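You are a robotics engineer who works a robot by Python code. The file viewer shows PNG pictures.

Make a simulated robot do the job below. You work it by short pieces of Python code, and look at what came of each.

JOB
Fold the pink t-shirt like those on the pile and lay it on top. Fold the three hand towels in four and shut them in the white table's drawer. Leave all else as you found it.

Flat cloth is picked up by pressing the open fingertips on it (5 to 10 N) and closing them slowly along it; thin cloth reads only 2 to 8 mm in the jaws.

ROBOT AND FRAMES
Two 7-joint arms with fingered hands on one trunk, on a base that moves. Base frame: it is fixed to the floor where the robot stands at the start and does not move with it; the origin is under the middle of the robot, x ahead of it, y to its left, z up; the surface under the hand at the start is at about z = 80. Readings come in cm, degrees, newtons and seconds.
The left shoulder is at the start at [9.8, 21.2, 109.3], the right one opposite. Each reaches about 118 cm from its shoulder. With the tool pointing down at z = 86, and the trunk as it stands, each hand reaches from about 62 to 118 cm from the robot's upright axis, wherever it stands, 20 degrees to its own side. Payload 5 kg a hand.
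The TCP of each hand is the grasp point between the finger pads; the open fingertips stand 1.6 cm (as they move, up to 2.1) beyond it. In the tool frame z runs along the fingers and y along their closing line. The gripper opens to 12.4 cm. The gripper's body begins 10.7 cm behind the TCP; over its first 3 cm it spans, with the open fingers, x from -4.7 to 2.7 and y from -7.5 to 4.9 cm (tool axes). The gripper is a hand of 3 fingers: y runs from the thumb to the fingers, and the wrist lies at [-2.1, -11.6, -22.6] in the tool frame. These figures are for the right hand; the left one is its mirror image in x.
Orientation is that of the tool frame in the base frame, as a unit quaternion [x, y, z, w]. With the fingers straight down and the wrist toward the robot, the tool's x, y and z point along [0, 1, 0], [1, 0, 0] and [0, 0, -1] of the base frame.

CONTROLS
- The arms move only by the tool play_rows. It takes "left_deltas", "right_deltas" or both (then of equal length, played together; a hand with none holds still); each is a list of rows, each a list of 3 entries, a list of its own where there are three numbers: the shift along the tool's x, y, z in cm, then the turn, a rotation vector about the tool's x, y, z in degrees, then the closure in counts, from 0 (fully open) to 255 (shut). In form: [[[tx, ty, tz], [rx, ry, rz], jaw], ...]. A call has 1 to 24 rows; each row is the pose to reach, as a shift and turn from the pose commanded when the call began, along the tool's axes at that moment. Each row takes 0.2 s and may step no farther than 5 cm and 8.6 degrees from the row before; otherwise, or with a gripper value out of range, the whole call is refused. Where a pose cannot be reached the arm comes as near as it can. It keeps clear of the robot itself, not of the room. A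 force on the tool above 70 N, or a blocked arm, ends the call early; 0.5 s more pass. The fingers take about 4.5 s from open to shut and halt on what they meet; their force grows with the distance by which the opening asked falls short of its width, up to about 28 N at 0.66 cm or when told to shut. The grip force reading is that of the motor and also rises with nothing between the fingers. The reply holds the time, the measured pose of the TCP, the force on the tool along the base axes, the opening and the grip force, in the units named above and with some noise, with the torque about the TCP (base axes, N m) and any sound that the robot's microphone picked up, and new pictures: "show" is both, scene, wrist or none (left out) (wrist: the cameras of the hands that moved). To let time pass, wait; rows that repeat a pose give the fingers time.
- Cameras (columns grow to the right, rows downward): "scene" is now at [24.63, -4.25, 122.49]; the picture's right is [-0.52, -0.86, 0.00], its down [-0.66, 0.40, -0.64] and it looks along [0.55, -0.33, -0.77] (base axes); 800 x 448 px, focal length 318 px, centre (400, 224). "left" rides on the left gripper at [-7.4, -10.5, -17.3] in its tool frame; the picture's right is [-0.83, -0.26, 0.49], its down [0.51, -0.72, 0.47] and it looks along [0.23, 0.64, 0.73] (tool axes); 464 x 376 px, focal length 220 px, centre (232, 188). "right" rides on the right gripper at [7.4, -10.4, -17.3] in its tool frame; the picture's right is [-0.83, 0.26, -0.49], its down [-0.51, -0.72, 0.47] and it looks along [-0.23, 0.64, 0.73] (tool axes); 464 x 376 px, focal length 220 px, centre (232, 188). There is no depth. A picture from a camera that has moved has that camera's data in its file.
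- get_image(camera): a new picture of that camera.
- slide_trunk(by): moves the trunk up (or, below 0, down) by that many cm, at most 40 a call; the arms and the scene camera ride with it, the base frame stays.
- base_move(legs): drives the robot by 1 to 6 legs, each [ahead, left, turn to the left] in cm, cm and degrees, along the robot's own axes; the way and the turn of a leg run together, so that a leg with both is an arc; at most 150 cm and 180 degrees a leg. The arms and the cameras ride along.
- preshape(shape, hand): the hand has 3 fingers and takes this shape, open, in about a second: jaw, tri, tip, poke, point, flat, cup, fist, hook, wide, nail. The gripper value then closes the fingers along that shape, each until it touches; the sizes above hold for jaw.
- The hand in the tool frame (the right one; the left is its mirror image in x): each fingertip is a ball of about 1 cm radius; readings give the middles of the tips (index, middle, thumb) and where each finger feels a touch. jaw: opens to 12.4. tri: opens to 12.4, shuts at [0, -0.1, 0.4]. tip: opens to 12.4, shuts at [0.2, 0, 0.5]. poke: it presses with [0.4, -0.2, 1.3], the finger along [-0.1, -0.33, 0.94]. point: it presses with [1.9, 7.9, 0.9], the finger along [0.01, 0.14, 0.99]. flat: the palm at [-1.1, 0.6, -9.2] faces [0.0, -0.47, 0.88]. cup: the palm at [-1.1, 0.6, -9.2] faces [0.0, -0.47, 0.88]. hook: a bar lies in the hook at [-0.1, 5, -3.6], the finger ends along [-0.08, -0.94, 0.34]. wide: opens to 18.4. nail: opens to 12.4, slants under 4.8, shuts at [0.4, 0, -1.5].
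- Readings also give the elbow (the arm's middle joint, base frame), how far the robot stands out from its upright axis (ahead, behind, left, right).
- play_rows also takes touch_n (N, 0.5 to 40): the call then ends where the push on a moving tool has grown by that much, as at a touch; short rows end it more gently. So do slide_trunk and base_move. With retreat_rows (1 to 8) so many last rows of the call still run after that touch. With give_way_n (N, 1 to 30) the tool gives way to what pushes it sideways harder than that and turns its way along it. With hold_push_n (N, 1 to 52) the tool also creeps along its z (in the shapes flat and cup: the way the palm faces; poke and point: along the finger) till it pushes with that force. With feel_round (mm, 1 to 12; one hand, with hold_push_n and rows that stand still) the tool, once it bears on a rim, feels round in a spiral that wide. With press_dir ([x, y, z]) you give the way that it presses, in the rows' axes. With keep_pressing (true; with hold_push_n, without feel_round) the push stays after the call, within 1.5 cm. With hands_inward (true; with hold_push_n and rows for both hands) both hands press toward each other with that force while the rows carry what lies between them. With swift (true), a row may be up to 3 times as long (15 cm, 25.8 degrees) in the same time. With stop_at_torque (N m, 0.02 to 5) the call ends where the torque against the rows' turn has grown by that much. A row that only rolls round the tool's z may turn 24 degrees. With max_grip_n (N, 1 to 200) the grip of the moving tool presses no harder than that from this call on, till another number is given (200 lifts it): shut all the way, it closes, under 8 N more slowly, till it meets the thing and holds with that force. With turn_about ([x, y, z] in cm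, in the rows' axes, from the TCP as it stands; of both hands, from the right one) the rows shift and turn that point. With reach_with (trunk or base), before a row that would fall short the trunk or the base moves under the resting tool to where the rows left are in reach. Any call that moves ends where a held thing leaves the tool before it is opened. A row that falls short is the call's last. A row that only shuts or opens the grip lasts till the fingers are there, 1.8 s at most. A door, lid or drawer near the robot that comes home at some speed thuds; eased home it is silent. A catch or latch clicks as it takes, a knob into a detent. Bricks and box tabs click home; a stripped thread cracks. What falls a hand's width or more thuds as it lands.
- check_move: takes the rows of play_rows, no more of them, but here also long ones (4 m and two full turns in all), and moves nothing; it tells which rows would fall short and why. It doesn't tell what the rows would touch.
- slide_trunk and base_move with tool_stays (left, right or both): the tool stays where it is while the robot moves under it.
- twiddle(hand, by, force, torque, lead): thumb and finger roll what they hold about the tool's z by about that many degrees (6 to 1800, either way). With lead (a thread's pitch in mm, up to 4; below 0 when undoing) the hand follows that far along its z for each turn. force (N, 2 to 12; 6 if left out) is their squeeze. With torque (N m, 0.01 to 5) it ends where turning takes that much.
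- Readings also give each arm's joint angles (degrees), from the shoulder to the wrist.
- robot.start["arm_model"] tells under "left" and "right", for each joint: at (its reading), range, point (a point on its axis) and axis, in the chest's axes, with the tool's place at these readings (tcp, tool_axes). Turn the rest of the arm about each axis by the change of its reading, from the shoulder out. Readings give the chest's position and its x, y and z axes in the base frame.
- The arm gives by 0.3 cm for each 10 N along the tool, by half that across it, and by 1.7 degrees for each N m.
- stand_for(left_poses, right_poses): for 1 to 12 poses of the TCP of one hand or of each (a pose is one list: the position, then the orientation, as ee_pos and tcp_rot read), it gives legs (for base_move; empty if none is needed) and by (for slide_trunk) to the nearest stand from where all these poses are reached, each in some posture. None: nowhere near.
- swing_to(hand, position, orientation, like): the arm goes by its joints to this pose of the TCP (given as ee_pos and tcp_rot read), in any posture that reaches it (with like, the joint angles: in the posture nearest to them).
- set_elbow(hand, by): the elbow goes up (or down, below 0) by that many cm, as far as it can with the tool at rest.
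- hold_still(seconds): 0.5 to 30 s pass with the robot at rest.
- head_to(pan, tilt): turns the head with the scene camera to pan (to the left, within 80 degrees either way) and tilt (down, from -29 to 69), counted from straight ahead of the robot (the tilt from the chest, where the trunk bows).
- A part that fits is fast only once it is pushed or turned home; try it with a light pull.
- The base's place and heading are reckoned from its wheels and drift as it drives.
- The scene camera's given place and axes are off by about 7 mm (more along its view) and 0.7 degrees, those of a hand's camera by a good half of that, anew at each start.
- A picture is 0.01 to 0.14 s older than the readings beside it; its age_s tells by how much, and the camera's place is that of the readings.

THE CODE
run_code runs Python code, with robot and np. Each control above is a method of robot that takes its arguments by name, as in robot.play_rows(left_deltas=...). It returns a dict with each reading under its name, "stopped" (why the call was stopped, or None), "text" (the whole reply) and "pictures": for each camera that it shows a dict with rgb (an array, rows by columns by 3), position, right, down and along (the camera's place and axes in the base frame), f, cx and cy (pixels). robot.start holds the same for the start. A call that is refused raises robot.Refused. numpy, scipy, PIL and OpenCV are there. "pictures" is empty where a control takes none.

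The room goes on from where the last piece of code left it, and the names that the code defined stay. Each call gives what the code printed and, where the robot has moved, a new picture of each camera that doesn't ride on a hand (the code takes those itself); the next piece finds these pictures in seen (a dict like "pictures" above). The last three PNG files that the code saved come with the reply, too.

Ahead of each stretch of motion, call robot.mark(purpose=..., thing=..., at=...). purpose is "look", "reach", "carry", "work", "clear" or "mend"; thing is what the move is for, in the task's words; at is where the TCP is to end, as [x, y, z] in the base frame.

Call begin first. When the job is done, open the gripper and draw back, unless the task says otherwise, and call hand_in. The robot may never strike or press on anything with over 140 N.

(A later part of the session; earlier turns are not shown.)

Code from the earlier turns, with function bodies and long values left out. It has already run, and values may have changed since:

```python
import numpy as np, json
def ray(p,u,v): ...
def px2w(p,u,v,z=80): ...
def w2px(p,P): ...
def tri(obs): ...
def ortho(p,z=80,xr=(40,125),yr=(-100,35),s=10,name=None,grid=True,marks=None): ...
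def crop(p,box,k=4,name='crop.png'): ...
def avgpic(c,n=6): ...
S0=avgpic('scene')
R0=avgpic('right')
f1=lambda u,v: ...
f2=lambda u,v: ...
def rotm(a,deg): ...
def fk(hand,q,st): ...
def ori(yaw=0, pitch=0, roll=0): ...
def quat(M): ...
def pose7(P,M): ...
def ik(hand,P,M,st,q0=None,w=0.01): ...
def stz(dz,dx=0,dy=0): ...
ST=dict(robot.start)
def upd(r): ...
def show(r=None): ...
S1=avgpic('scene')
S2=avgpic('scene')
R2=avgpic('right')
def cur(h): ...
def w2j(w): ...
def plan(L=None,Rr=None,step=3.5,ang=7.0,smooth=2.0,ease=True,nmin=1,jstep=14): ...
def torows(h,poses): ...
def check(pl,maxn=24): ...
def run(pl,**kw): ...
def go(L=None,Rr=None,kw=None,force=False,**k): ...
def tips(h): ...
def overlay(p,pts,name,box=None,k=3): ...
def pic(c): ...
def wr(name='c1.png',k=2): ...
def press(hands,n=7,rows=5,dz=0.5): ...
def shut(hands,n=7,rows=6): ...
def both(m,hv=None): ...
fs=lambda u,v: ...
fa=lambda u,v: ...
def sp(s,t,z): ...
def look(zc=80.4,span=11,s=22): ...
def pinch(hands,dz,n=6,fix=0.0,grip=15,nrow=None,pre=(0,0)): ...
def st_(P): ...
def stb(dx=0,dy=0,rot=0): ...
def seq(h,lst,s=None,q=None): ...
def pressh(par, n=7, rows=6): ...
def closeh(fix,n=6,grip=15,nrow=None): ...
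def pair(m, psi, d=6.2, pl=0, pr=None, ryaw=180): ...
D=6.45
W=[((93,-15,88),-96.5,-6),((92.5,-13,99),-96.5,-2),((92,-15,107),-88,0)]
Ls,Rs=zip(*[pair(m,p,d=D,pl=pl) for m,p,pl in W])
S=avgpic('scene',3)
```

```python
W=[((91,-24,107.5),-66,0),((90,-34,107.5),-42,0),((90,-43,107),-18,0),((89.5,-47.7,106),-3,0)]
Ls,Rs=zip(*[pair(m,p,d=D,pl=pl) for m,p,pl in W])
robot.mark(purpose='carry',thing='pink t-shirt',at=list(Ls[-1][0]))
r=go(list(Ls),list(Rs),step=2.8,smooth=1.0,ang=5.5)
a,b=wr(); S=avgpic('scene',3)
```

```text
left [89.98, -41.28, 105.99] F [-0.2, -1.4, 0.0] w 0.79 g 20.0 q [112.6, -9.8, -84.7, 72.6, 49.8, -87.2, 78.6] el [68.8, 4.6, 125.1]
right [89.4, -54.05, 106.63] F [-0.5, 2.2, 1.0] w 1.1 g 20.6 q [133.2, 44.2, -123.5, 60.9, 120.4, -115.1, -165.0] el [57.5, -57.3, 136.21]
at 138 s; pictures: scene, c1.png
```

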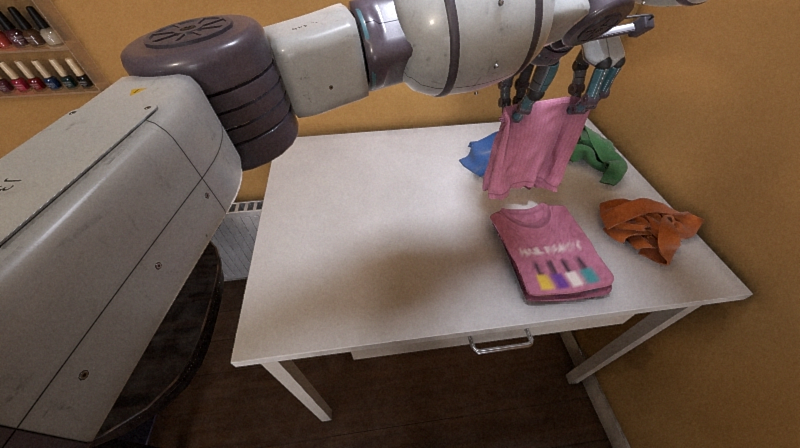

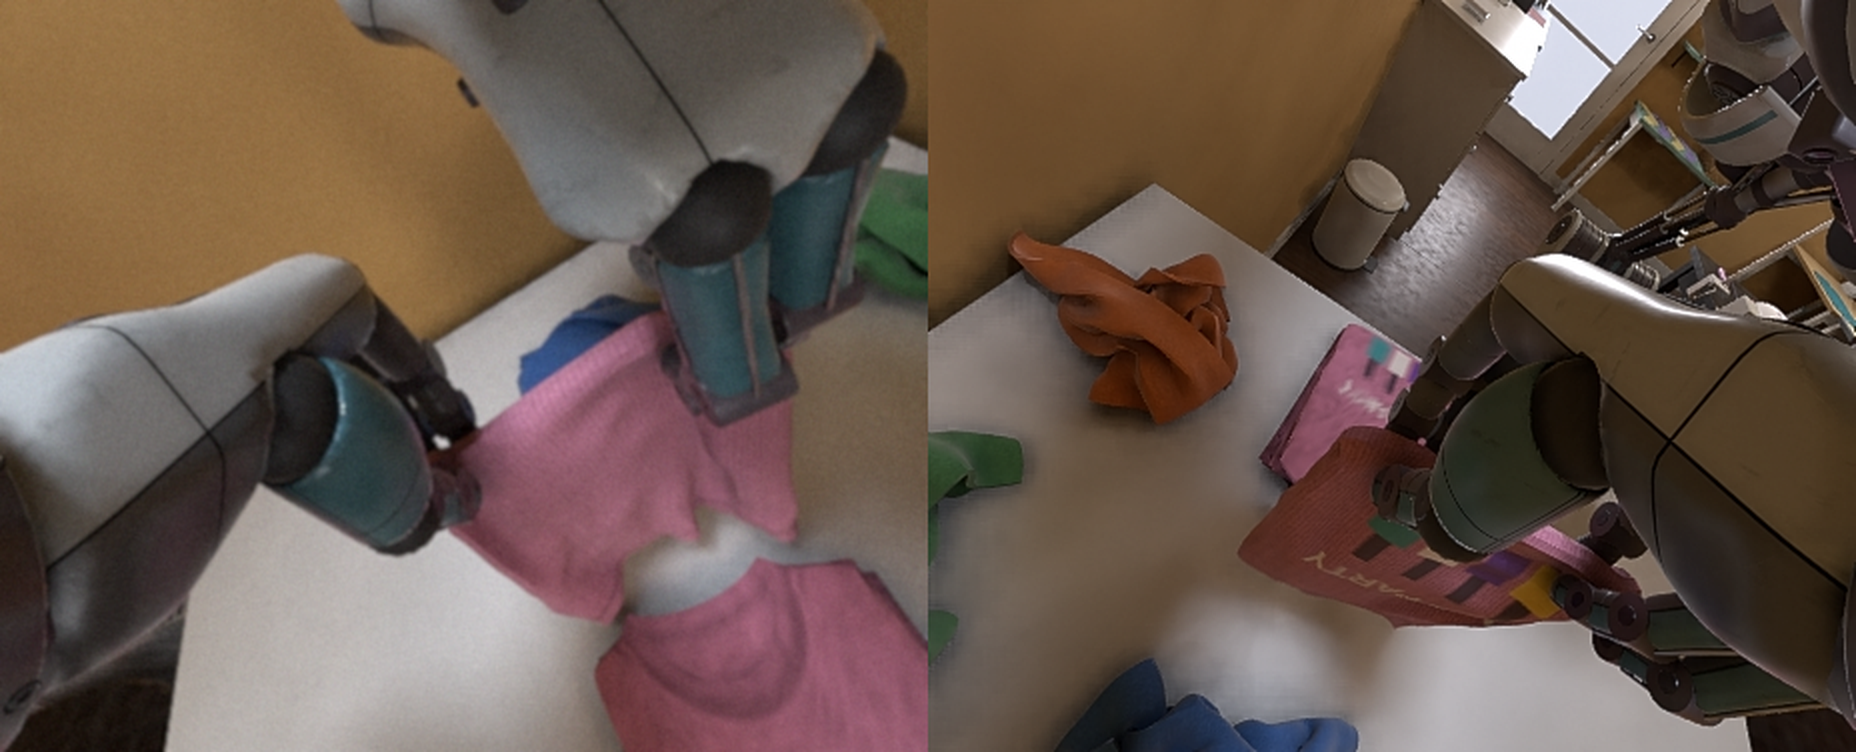

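```python
D=6.3
W=[((90.5,-47.8,103.3),-3,0),((82,-47.4,102.6),-3,0),((72.5,-47.0,95),-3,5),((67.3,-46.8,90.3),-3,12),((63.6,-46.6,87.6),-3,18)]
Ls,Rs=zip(*[pair(m,p,d=D,pl=pl) for m,p,pl in W])
robot.mark(purpose='carry',thing='pink t-shirt',at=list(Ls[-1][0]))
r=go(list(Ls),list(Rs),step=1.9,smooth=1.2,ang=5)
a,b=wr(); S=avgpic('scene',3)
```

```text
left [63.96, -40.37, 87.62] F [0.0, -0.8, 0.3] w 0.79 g 20.6 q [84.9, -10.8, -97.8, 104.1, 6.7, -111.7, 98.4] el [62.19, 3.79, 103.11]
right [63.27, -52.96, 88.13] F [0.1, 1.8, 1.2] w 1.03 g 20.1 q [128.2, 82.8, -122.2, 118.6, 94.3, -87.7, -142.7] el [31.61, -73.18, 126.8]
at 143 s; pictures: scene, c1.png
```

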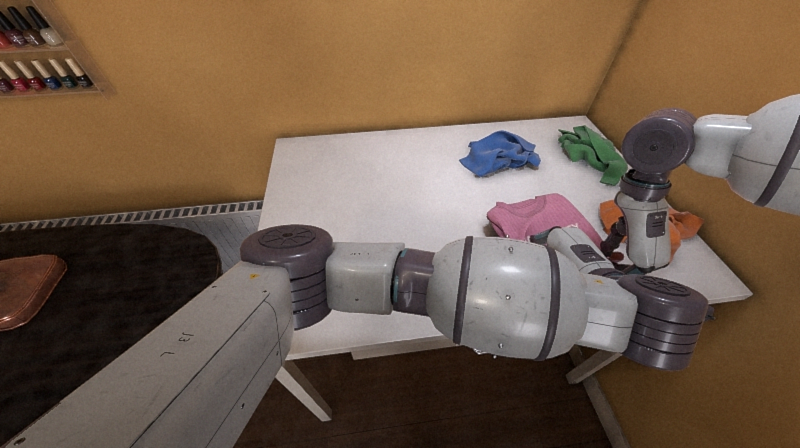

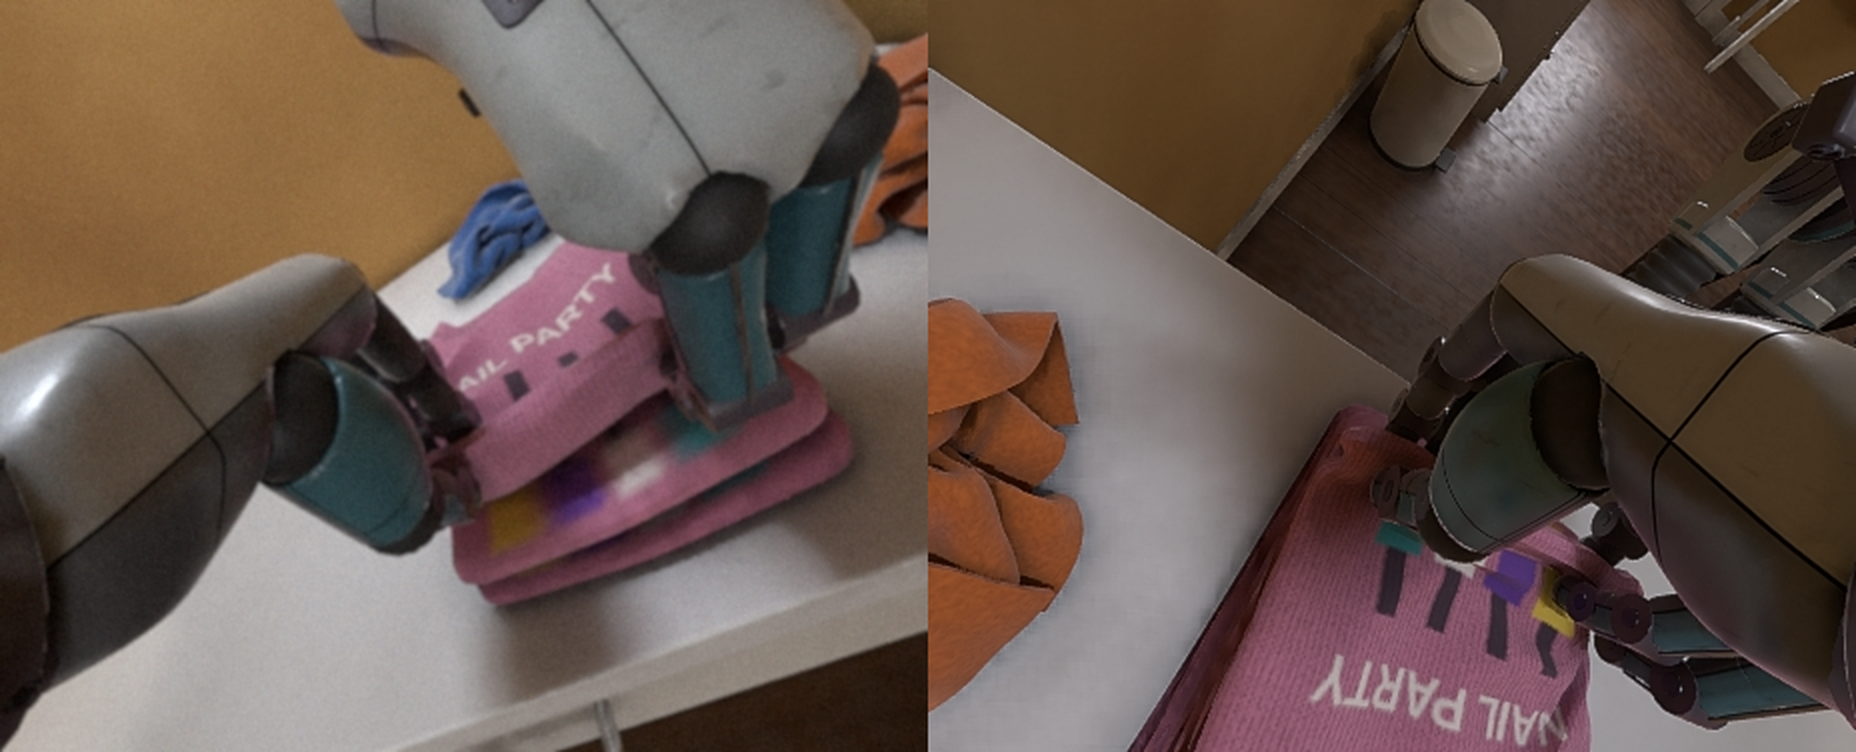

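```python
S=avgpic('scene',6); a=avgpic('left',5); b=avgpic('right',5)
ortho(b,z=86,xr=(55,90),yr=(-62,-32),s=24,name='c1.png'); crop(S,(475,180,615,260),9,'c2.png'); crop(a,(190,100,440,310),5,'c3.png')
```

```text
at 143 s; pictures: c1.png, c2.png, c3.png
```

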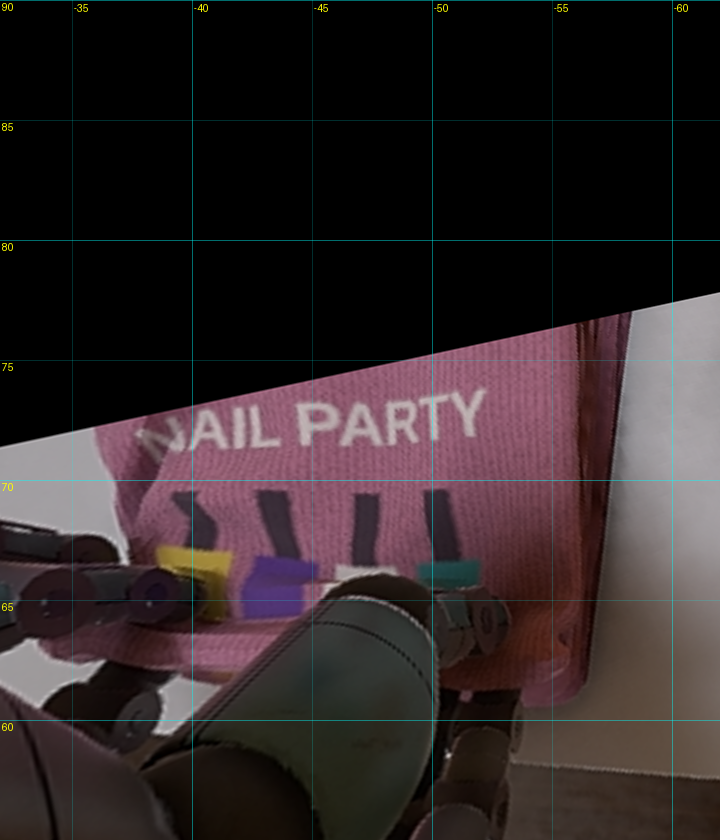

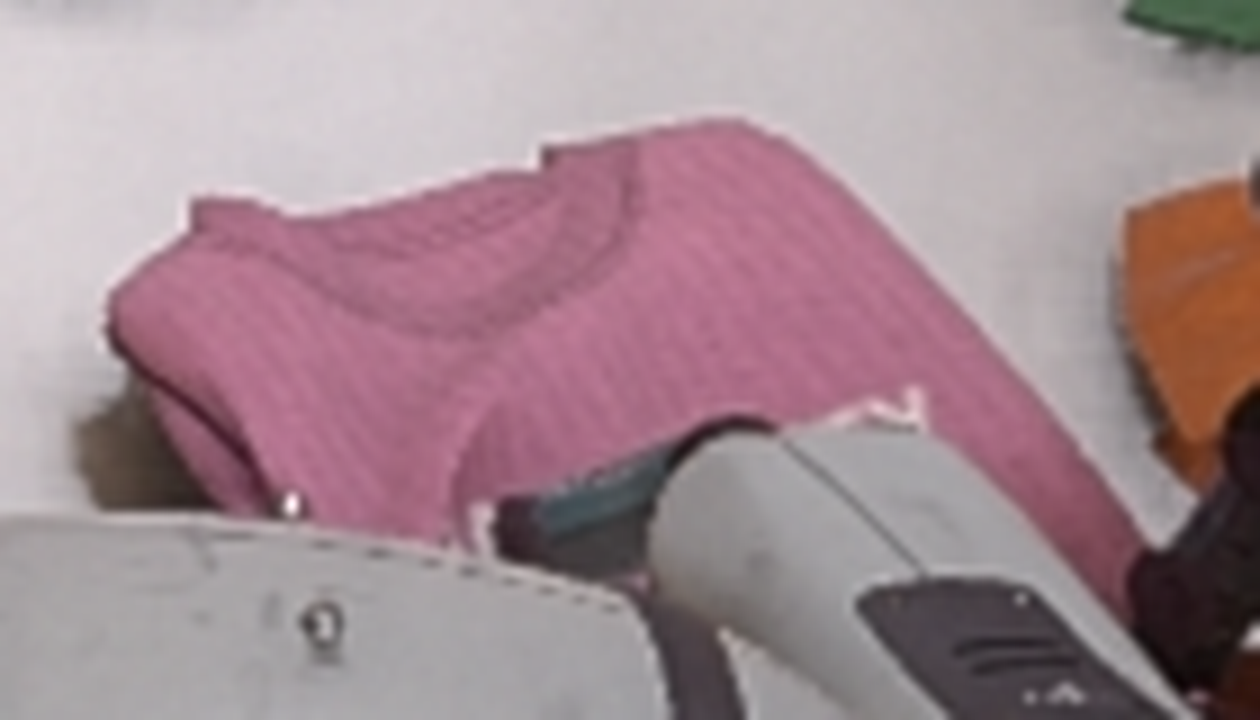

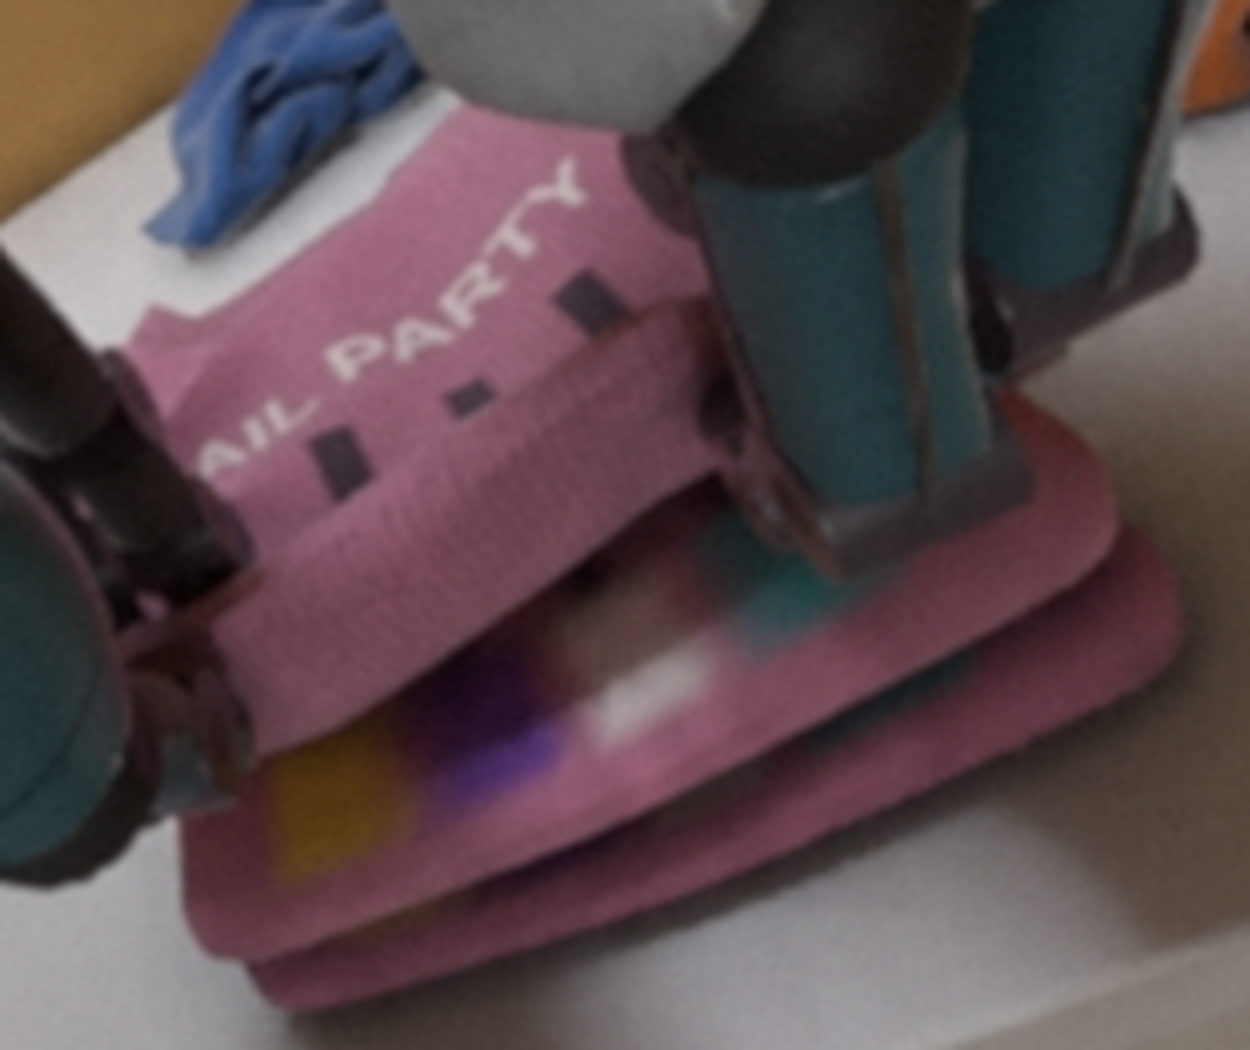

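```python
fs=lambda u,v:(S,475+u/9-.5,180+v/9-.5); fa=lambda u,v:(a,190+u/5-.5,100+v/5-.5)
for n,p,q in [('colL',(195,200),(155,305)),('colR',(545,150),(392,172)),('Ytop',(915,388),(572,158))]:
    X,r=tri([fs(*p),fa(*q)]); print(n,X.round(1),np.round(r,2))
for z in (86,87,88):
    print(z,[px2w(*fs(*p),z).round(1)[:2] for p in [(195,200),(545,150),(110,305),(740,120)]])
print('pile',[px2w(S2|{'cx':403.3,'cy':224.8},*p,83.5).round(1)[:2] for p in [(501.3,208.3),(542,203.3),(490,216.5),(564,206)]])
print('pile near corners',px2w(*fa(200,935),83.8).round(1),px2w(*fa(1115,520),83.8).round(1))
```

```text
colL [ 84.8 -40.1  85.3] [0.23 0.23]
colR [ 84.4 -50.   85. ] [0.31 0.31]
Ytop [ 72.5 -52.7  87.9] [0.27 0.27]
86 [array([ 84. , -39.5]), array([ 83.8, -49.5]), array([ 80.9, -35.9]), array([ 83.8, -55.3])]
87 [array([ 83.1, -38.9]), array([ 82.9, -48.8]), array([ 80.1, -35.3]), array([ 82.9, -54.4])]
88 [array([ 82.2, -38.3]), array([ 82.1, -48. ]), array([ 79.3, -34.8]), array([ 82. , -53.5])]
pile [array([ 83.8, -41.5]), array([ 83.3, -52.2]), array([ 81.8, -37.7]), array([ 81.3, -57.2])]
pile near corners [ 61.6 -37.4  83.8] [ 60.1 -54.5  83.8]
at 143 s; pictures: none, as the robot has not moved
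```

```python
W=[((62.3,-47.0,87.5),-8,20)]
Ls,Rs=zip(*[pair(m,p,d=D,pl=pl) for m,p,pl in W])
robot.mark(purpose='carry',thing='pink t-shirt',at=list(Ls[-1][0]))
r=go(list(Ls),list(Rs),step=0.7,ang=2)
W=[((61.0,-46.9,87.9),-7,18,3.0),((57,-46.6,87.9),-5,12,3.6),((56.5,-46.6,93),-5,8,3.6)]
Ls,Rs=zip(*[[x+(w2j(w),) for x in pair(m,p,d=D,pl=pl)] for m,p,pl,w in W])
pl_=plan(list(Ls),list(Rs),step=1.4,smooth=0.6,jstep=12); print(check(pl_))
```

```text
left [63.18, -40.72, 87.44] F [-0.2, -0.3, 0.3] w 0.79 g 19.6 q [81.4, -9.3, -97.2, 106.1, 0.0, -108.9, 93.2] el [61.0, 5.01, 100.59]
right [61.42, -53.24, 87.95] F [0.1, 1.5, 1.6] w 0.9 g 19.5 q [128.3, 86.4, -122.2, 121.6, 92.3, -86.0, -137.7] el [28.71, -73.71, 126.21]
(13, 'every row is in reach\nleft fingertips at the last pose, as now bent (base frame): [[58.3, -41.3, 92.7], [58.6, -38.9, 92.7], [56.1, -39.9, 92.7]]\nright fingertips at the last pose, as now bent (base frame): [[54.6, -53.5, 92.9], [55.0, -51.3, 93.0], [56.9, -53.2, 93.4]]')
at 144 s; pictures: scene
```

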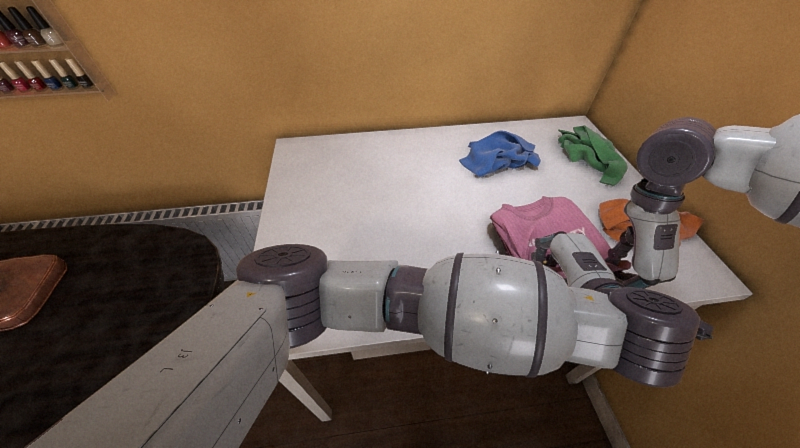

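```python
W=[((61.0,-46.9,88.0),-7,18,3.0),((57.5,-46.6,88.6),-5,14,3.6),((57.5,-46.6,93.5),-5,8,3.6)]
Ls,Rs=zip(*[[x+(w2j(w),) for x in pair(m,p,d=D,pl=pl)] for m,p,pl,w in W])
robot.mark(purpose='clear',thing='pink t-shirt',at=list(Ls[-1][0]))
r=go(list(Ls),list(Rs),step=1.4,smooth=0.6,jstep=12)
a,b=wr()
```

```text
left [58.0, -40.31, 93.43] F [-0.1, -0.1, 0.0] w 3.63 g 0.1 q [49.7, -18.2, -72.2, 110.4, -25.7, -115.1, 54.6] el [42.0, -2.01, 86.81]
right [56.9, -52.96, 94.01] F [-0.2, 0.7, 1.5] w 3.45 g 0.1 q [131.2, 87.4, -118.5, 122.4, 102.7, -101.6, -139.6] el [27.9, -73.8, 126.5]
at 147 s; pictures: scene, c1.png
```

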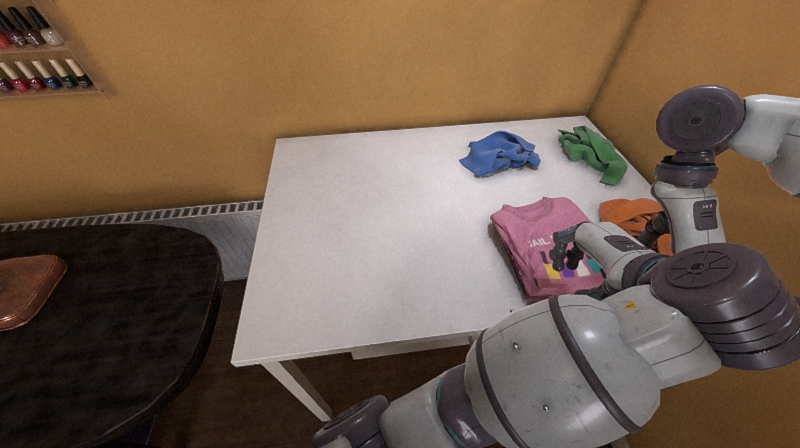

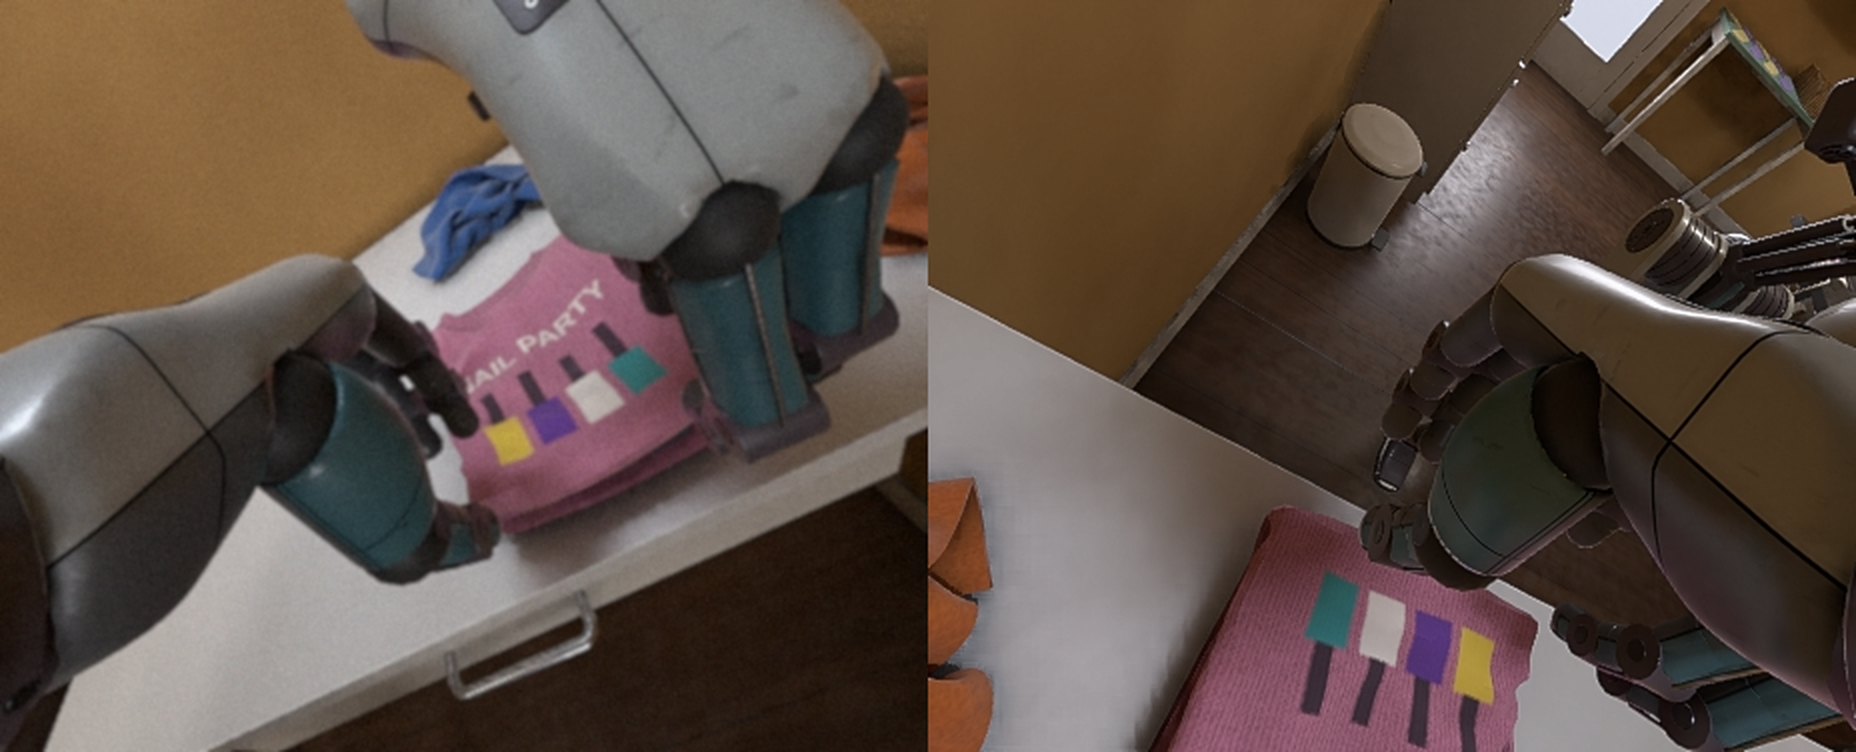

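```python
S=avgpic('scene',6); a=avgpic('left',6); b=avgpic('right',6); LH=a
def cen(p,rgb,box,tol=38):
    im=p['rgb'].astype(float)[box[1]:box[3],box[0]:box[2]]
    m=np.linalg.norm(im-np.array(rgb),axis=2)<tol; v,u=np.nonzero(m); return u.mean()+box[0],v.mean()+box[1]
pa={'yel':(510,441),'pur':(551,420),'whi':(594,396),'teal':(638,370)}
pb={'yel':(1475-928,664),'pur':(1430-928,647),'whi':(1383-928,630),'teal':(1333-928,610)}
for k in pa:
    X,r=tri([(a,pa[k][0]/2-.5,pa[k][1]/2-.5),(b,pb[k][0]/2-.5,pb[k][1]/2-.5)]); print(k,X.round(1),np.round(r,2))
ortho(b,z=86.6,xr=(54,80),yr=(-62,-32),s=24,name='c1.png'); crop(a,(200,100,370,280),6,'c2.png'); crop(a,(200,260,330,376),8,'c3.png')
```

```text
yel [ 63.5 -41.6  86.4] [0.15 0.15]
pur [ 63.4 -44.6  86. ] [0.11 0.11]
whi [ 63.3 -47.8  85.8] [0.1 0.1]
teal [ 63.2 -51.1  85.7] [0.02 0.02]
at 147 s; pictures: c1.png, c2.png, c3.png
```

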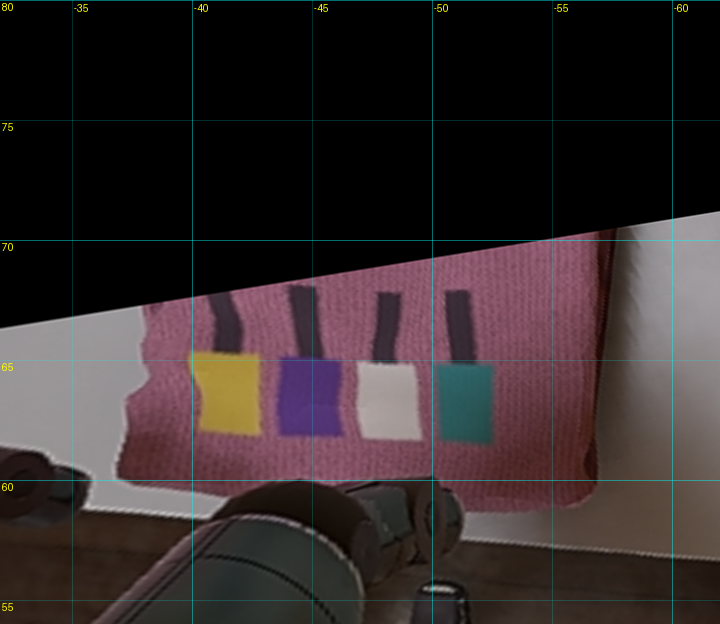

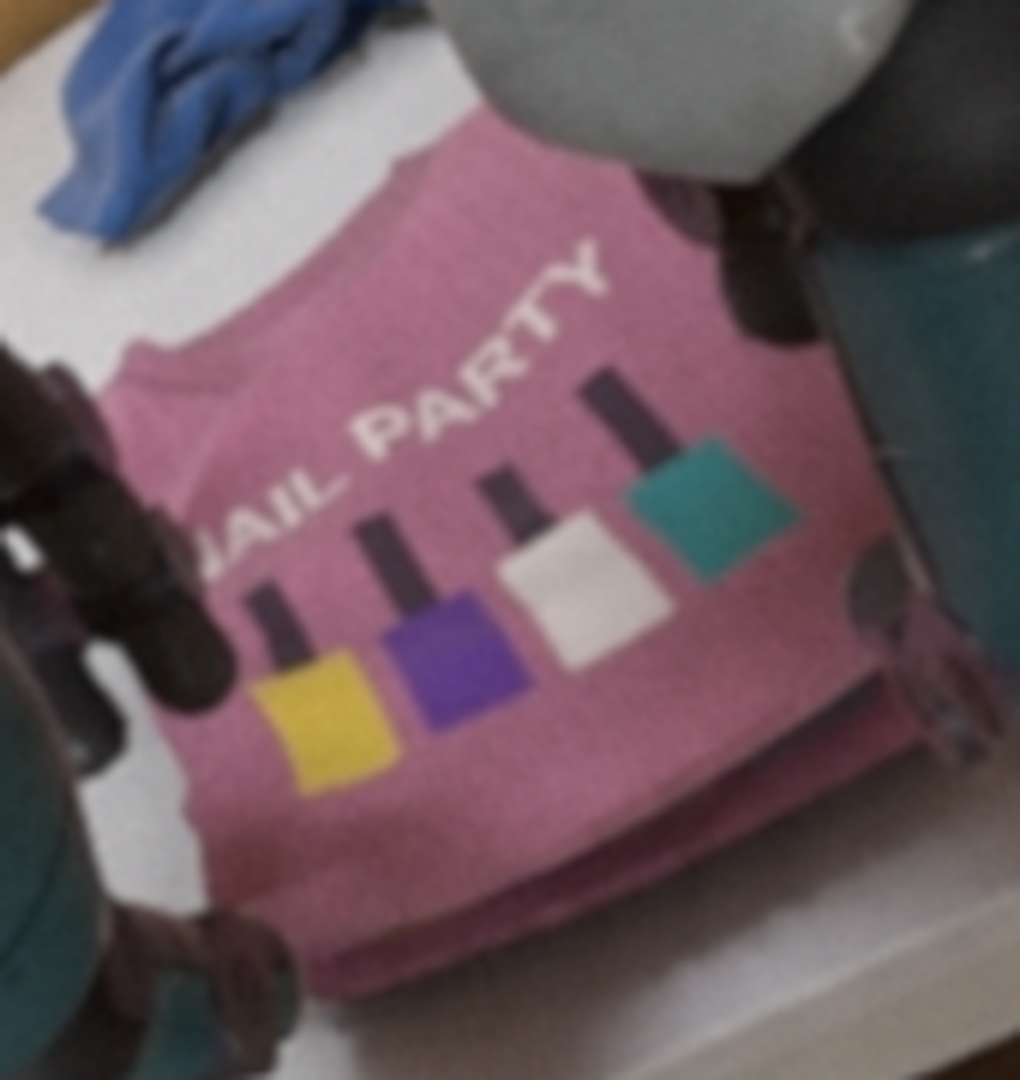

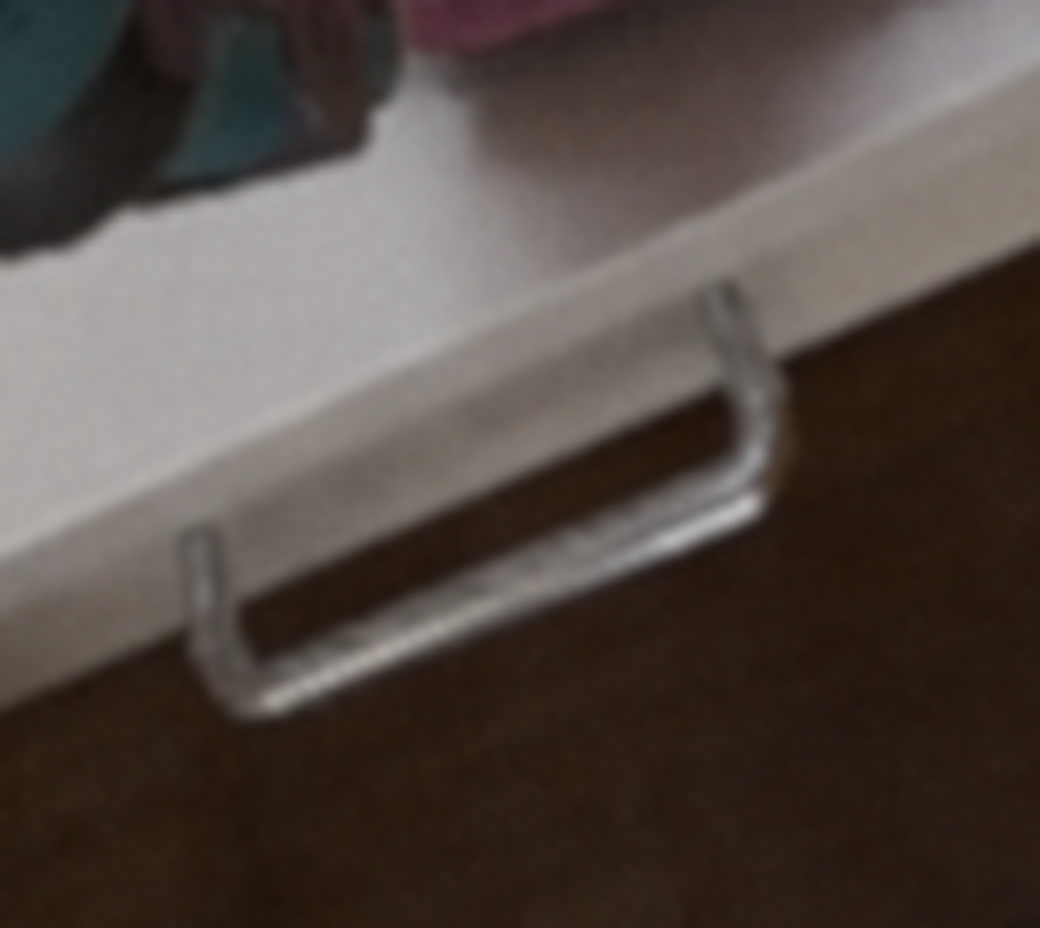

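```python
def camat(h,P,M):
    P0,M0=cur(h); p=dict(a if h=='left' else b); Q=M@M0.T
    for k in('right','down','along'): p[k]=Q@p[k]
    p['position']=np.array(P)+Q@(p['position']-P0); return p
c138=camat('right',(89.4,-54.05,106.63),ori(177))
print('drum',tri([(b,(1650-928)/2,228/2),(c138,(1567-928)/2,232/2)]))
print('bin',tri([(b,(1380-928)/2,140/2),(c138,(1375-928)/2,185/2)]))
S2c=S2|{'cx':403.3,'cy':224.8}; S1c=S1|{'cx':403.3,'cy':224.8}; S0c=S0|{'cx':403.3,'cy':224.8}
fa=lambda u,v:(a,200+u/8-.5,260+v/8-.5)
for n,q,s2,s1,s0 in [('postL',(200,535),(469.5,338.5),(340+503/4,215+223/4),(250+473/3,130+298/3)),('postR',(718,293),(526.5,330.5),(340+702/4,215+202/4),(250+634/3,130+236/3)),
               ('barL',(262,695),(478,351),(340+535/4,215+270/4),(250+505/3,130+328/3)),('barR',(748,492),(529,344),(340+713/4,215+246/4),(250+650/3,130+272/3))]:
    X,r=tri([fa(*q),(S2c,s2[0]-.5,s2[1]-.5),(S1c,s1[0]-.5,s1[1]-.5),(S0c,s0[0]-.5,s0[1]-.5)]); print(n,X.round(1),np.round(r,2))
for n,s2,s1,s0 in [('botL',(353,358.5),(340+103/4,215+310/4),(250+113/3,130+488/3)),('botR',(622,323),(340+1042/4,215+199/4),(250+881/3,130+176/3))]:
    X,r=tri([(S2c,s2[0]-.5,s2[1]-.5),(S1c,s1[0]-.5,s1[1]-.5),(S0c,s0[0]-.5,s0[1]-.5)]); print(n,X.round(1),np.round(r,2))
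crop(S2,(445,115,720,275),5,'c1.png'); crop(b,(300,0,464,200),5,'c2.png')
```

```text
drum (array([ -9.80853713, -11.31625679,  79.90761748]), [np.float64(0.710710145752445), np.float64(0.7107101457524393)])
bin (array([-35.01197556, -58.65106714,  46.35030486]), [np.float64(0.6231008379989409), np.float64(0.6231008379989379)])
postL [ 58.7 -25.9  72.5] [0.25 0.57 0.21 0.23]
postR [ 57.6 -38.6  73. ] [0.34 0.43 0.07 0.11]
barL [ 55.5 -26.6  72.5] [0.22 0.3  0.19 0.29]
barR [ 54.4 -37.6  73.1] [0.26 0.24 0.14 0.24]
botL [60.7 -0.2 68. ] [0.05 0.09 0.1 ]
botR [ 55.9 -64.3  67.6] [0.24 0.04 0.28]
at 147 s; pictures: c1.png, c2.png
```

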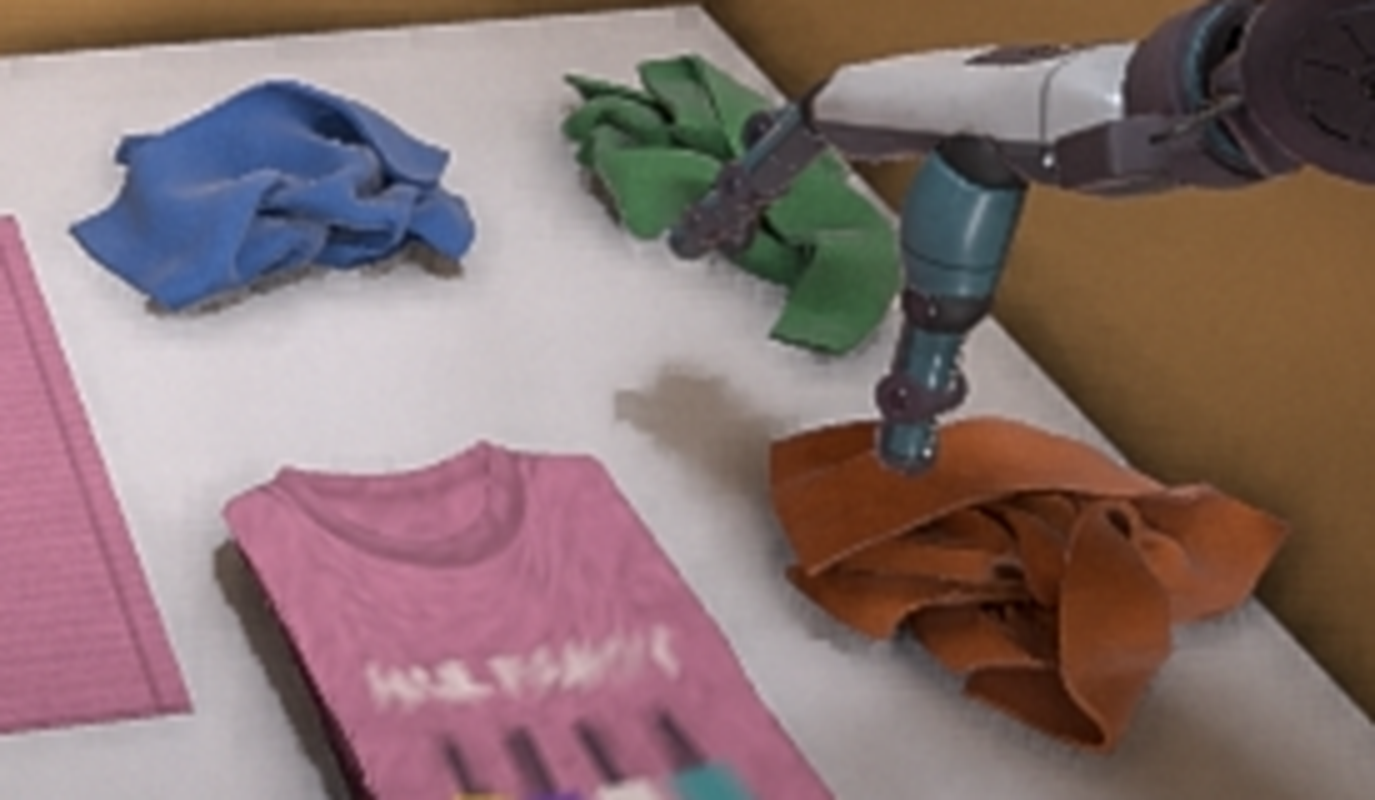

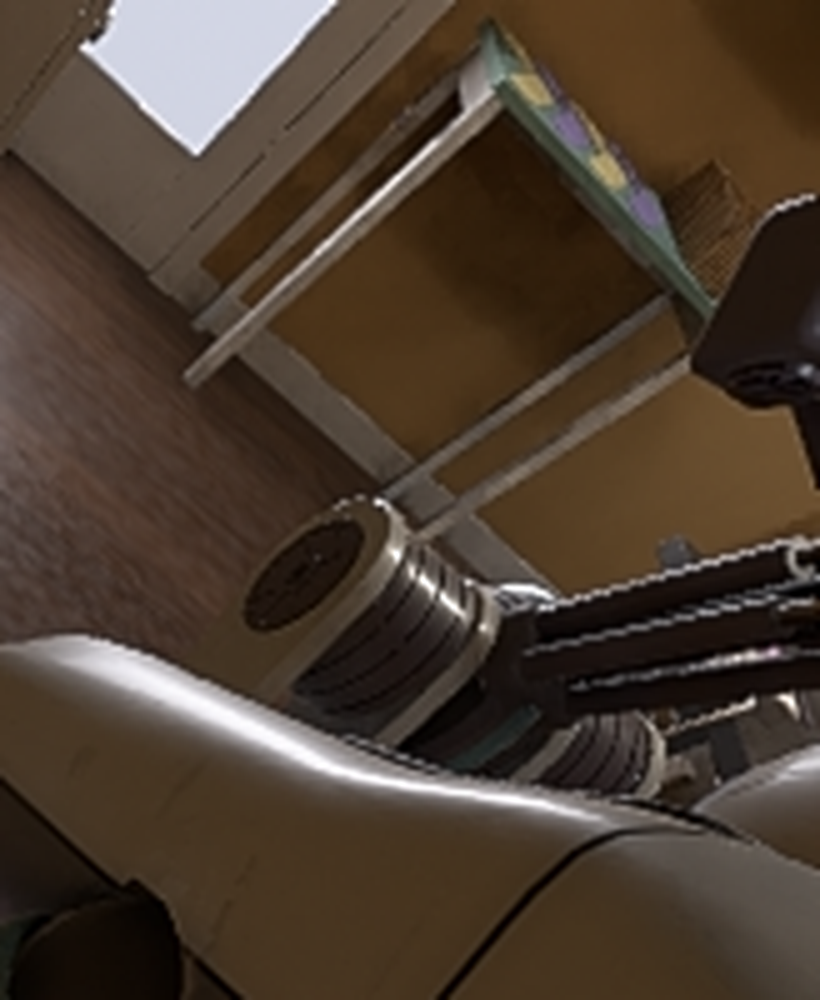

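```python
def simswing(h,q1,n=11):
    q0=np.array(ST[h+'_joint angles'])
    for s in np.linspace(0,1,n):
        P,T,pts,_=fk(h,q0+(np.array(q1)-q0)*s,ST); print(round(s,1),P.round(0),'el',pts[3].round(0),'wr',pts[5].round(0))
Pw=np.array([80,6,100.]); Mw=ori(-35,30)
q,e,pts=ik('left',Pw,Mw,ST,q0=[65,50,-55,125,40,-75,30]); print(q.round(0),e); simswing('left',q)
qLw=q
pl_=plan(None,[((62,-58,99),ori(140,0),w2j(4)),((66,-64,100),ori(70,0)),((66,-70,99),ori(0,0))],step=3,ang=8); print(check(pl_))
```

```text
[ 56.  57. -41. 133.  33. -44.  35.] 0.014630077498092557
0.0 [ 58. -40.  93.] el [42. -2. 87.] wr [ 44. -37. 114.]
0.1 [ 62. -37.  90.] el [43.  4. 85.] wr [ 48. -32. 110.]
0.2 [ 66. -32.  87.] el [45. 10. 85.] wr [ 52. -27. 108.]
0.3 [ 69. -27.  85.] el [45. 17. 85.] wr [ 56. -21. 105.]
0.4 [ 73. -22.  84.] el [46. 23. 85.] wr [ 59. -15. 104.]
0.5 [ 75. -17.  85.] el [46. 29. 87.] wr [ 61.  -8. 104.]
0.6 [ 77. -12.  86.] el [45. 36. 89.] wr [ 63.  -2. 104.]
0.7 [79. -7. 88.] el [44. 41. 92.] wr [ 64.   4. 106.]
0.8 [80. -2. 91.] el [43. 46. 96.] wr [ 65.  10. 108.]
0.9 [80.  2. 95.] el [ 41.  51. 100.] wr [ 64.  15. 111.]
1.0 [ 80.   6. 100.] el [ 39.  55. 104.] wr [ 64.  20. 114.]
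(24, 'every row is in reach\nright fingertips at the last pose, as now bent (base frame): [[68.7, -69.1, 98.5], [68.7, -71.6, 98.5], [63.1, -70.0, 98.6]]')
at 147 s; pictures: scene
```

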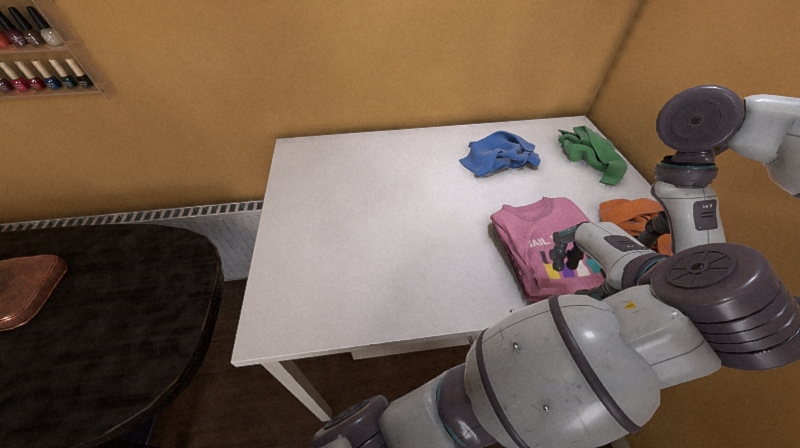

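```python
robot.mark(purpose='reach',thing='hand towel (orange)',at=[63,-60,100])
r=go([((59,-33,97.5),ori(-16,15)),((62,-20,100),ori(-32,25))],[((59,-56,98),ori(150,-3),w2j(4)),((62,-59,100),ori(95,0))],step=2.5,ang=8,smooth=2)
a,b=wr(); RO1=b
```

```text
left [62.02, -20.07, 100.04] F [-1.1, -0.1, 0.0] w 3.63 g 0.1 q [63.2, 19.1, -68.7, 143.9, -1.0, -93.3, 49.9] el [51.99, 28.71, 91.11]
right [61.98, -59.04, 100.02] F [-0.2, 0.7, 1.2] w 3.94 g 0.0 q [133.8, 96.2, -112.2, 105.2, 124.1, -85.4, -88.0] el [21.09, -74.1, 124.79]
at 150 s; pictures: scene, c1.png
```

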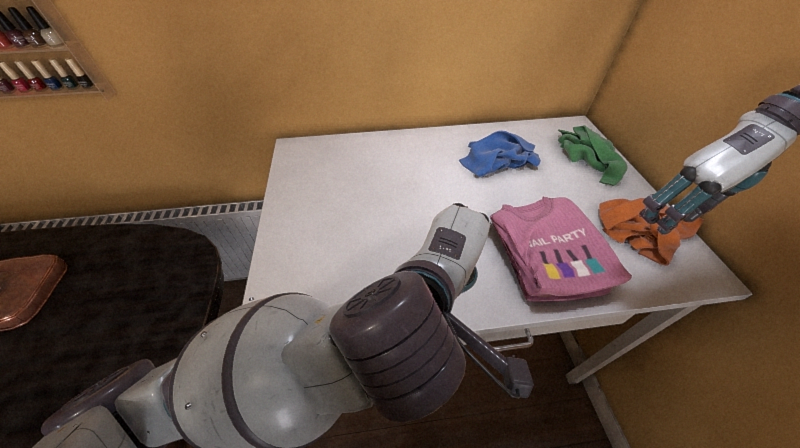

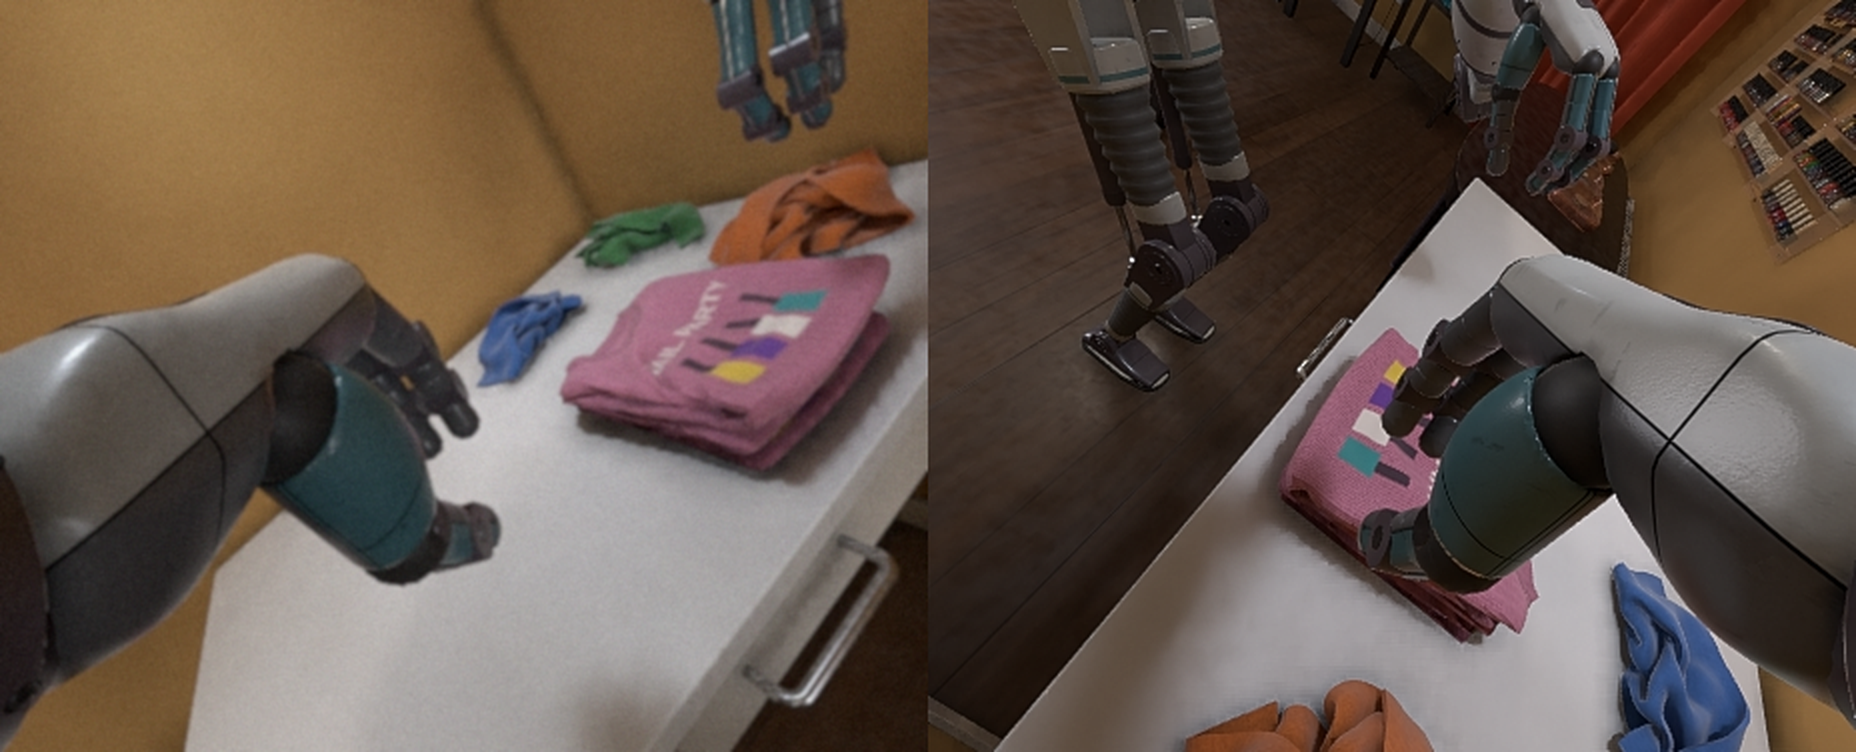

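```python
S=avgpic('scene',6); a=avgpic('left',6)
print('corner a',tri([(S2c,702.1,220.1),(c138,41.5,119.5),(R0,358,297.5)]))
for p,pts in [(S0c,[(662,440),(560,328),(478,228)]),(S,[(618,440),(590,390),(563,338)])]:
    print([px2w(p,*q,0).round(1)[:2] for q in pts])
crop(S,(540,320,680,448),6,'c1.png'); crop(a,(345,65,464,140),10,'c2.png'); crop(R2,(170,250,350,376),6,'c3.png')
```

```text
corner a (array([ 71.13216811, -88.12916523,  82.30816784]), [np.float64(0.6107676154061886), np.float64(0.9021137946485984), np.float64(0.35377942693384834)])
[array([ -7.7, -81.7]), array([ 34.7, -82.7]), array([ 91.2, -88. ])]
[array([ 34. , -87.3]), array([ 51.3, -86.8]), array([ 72.7, -87.1])]
at 150 s; pictures: c1.png, c2.png, c3.png
```

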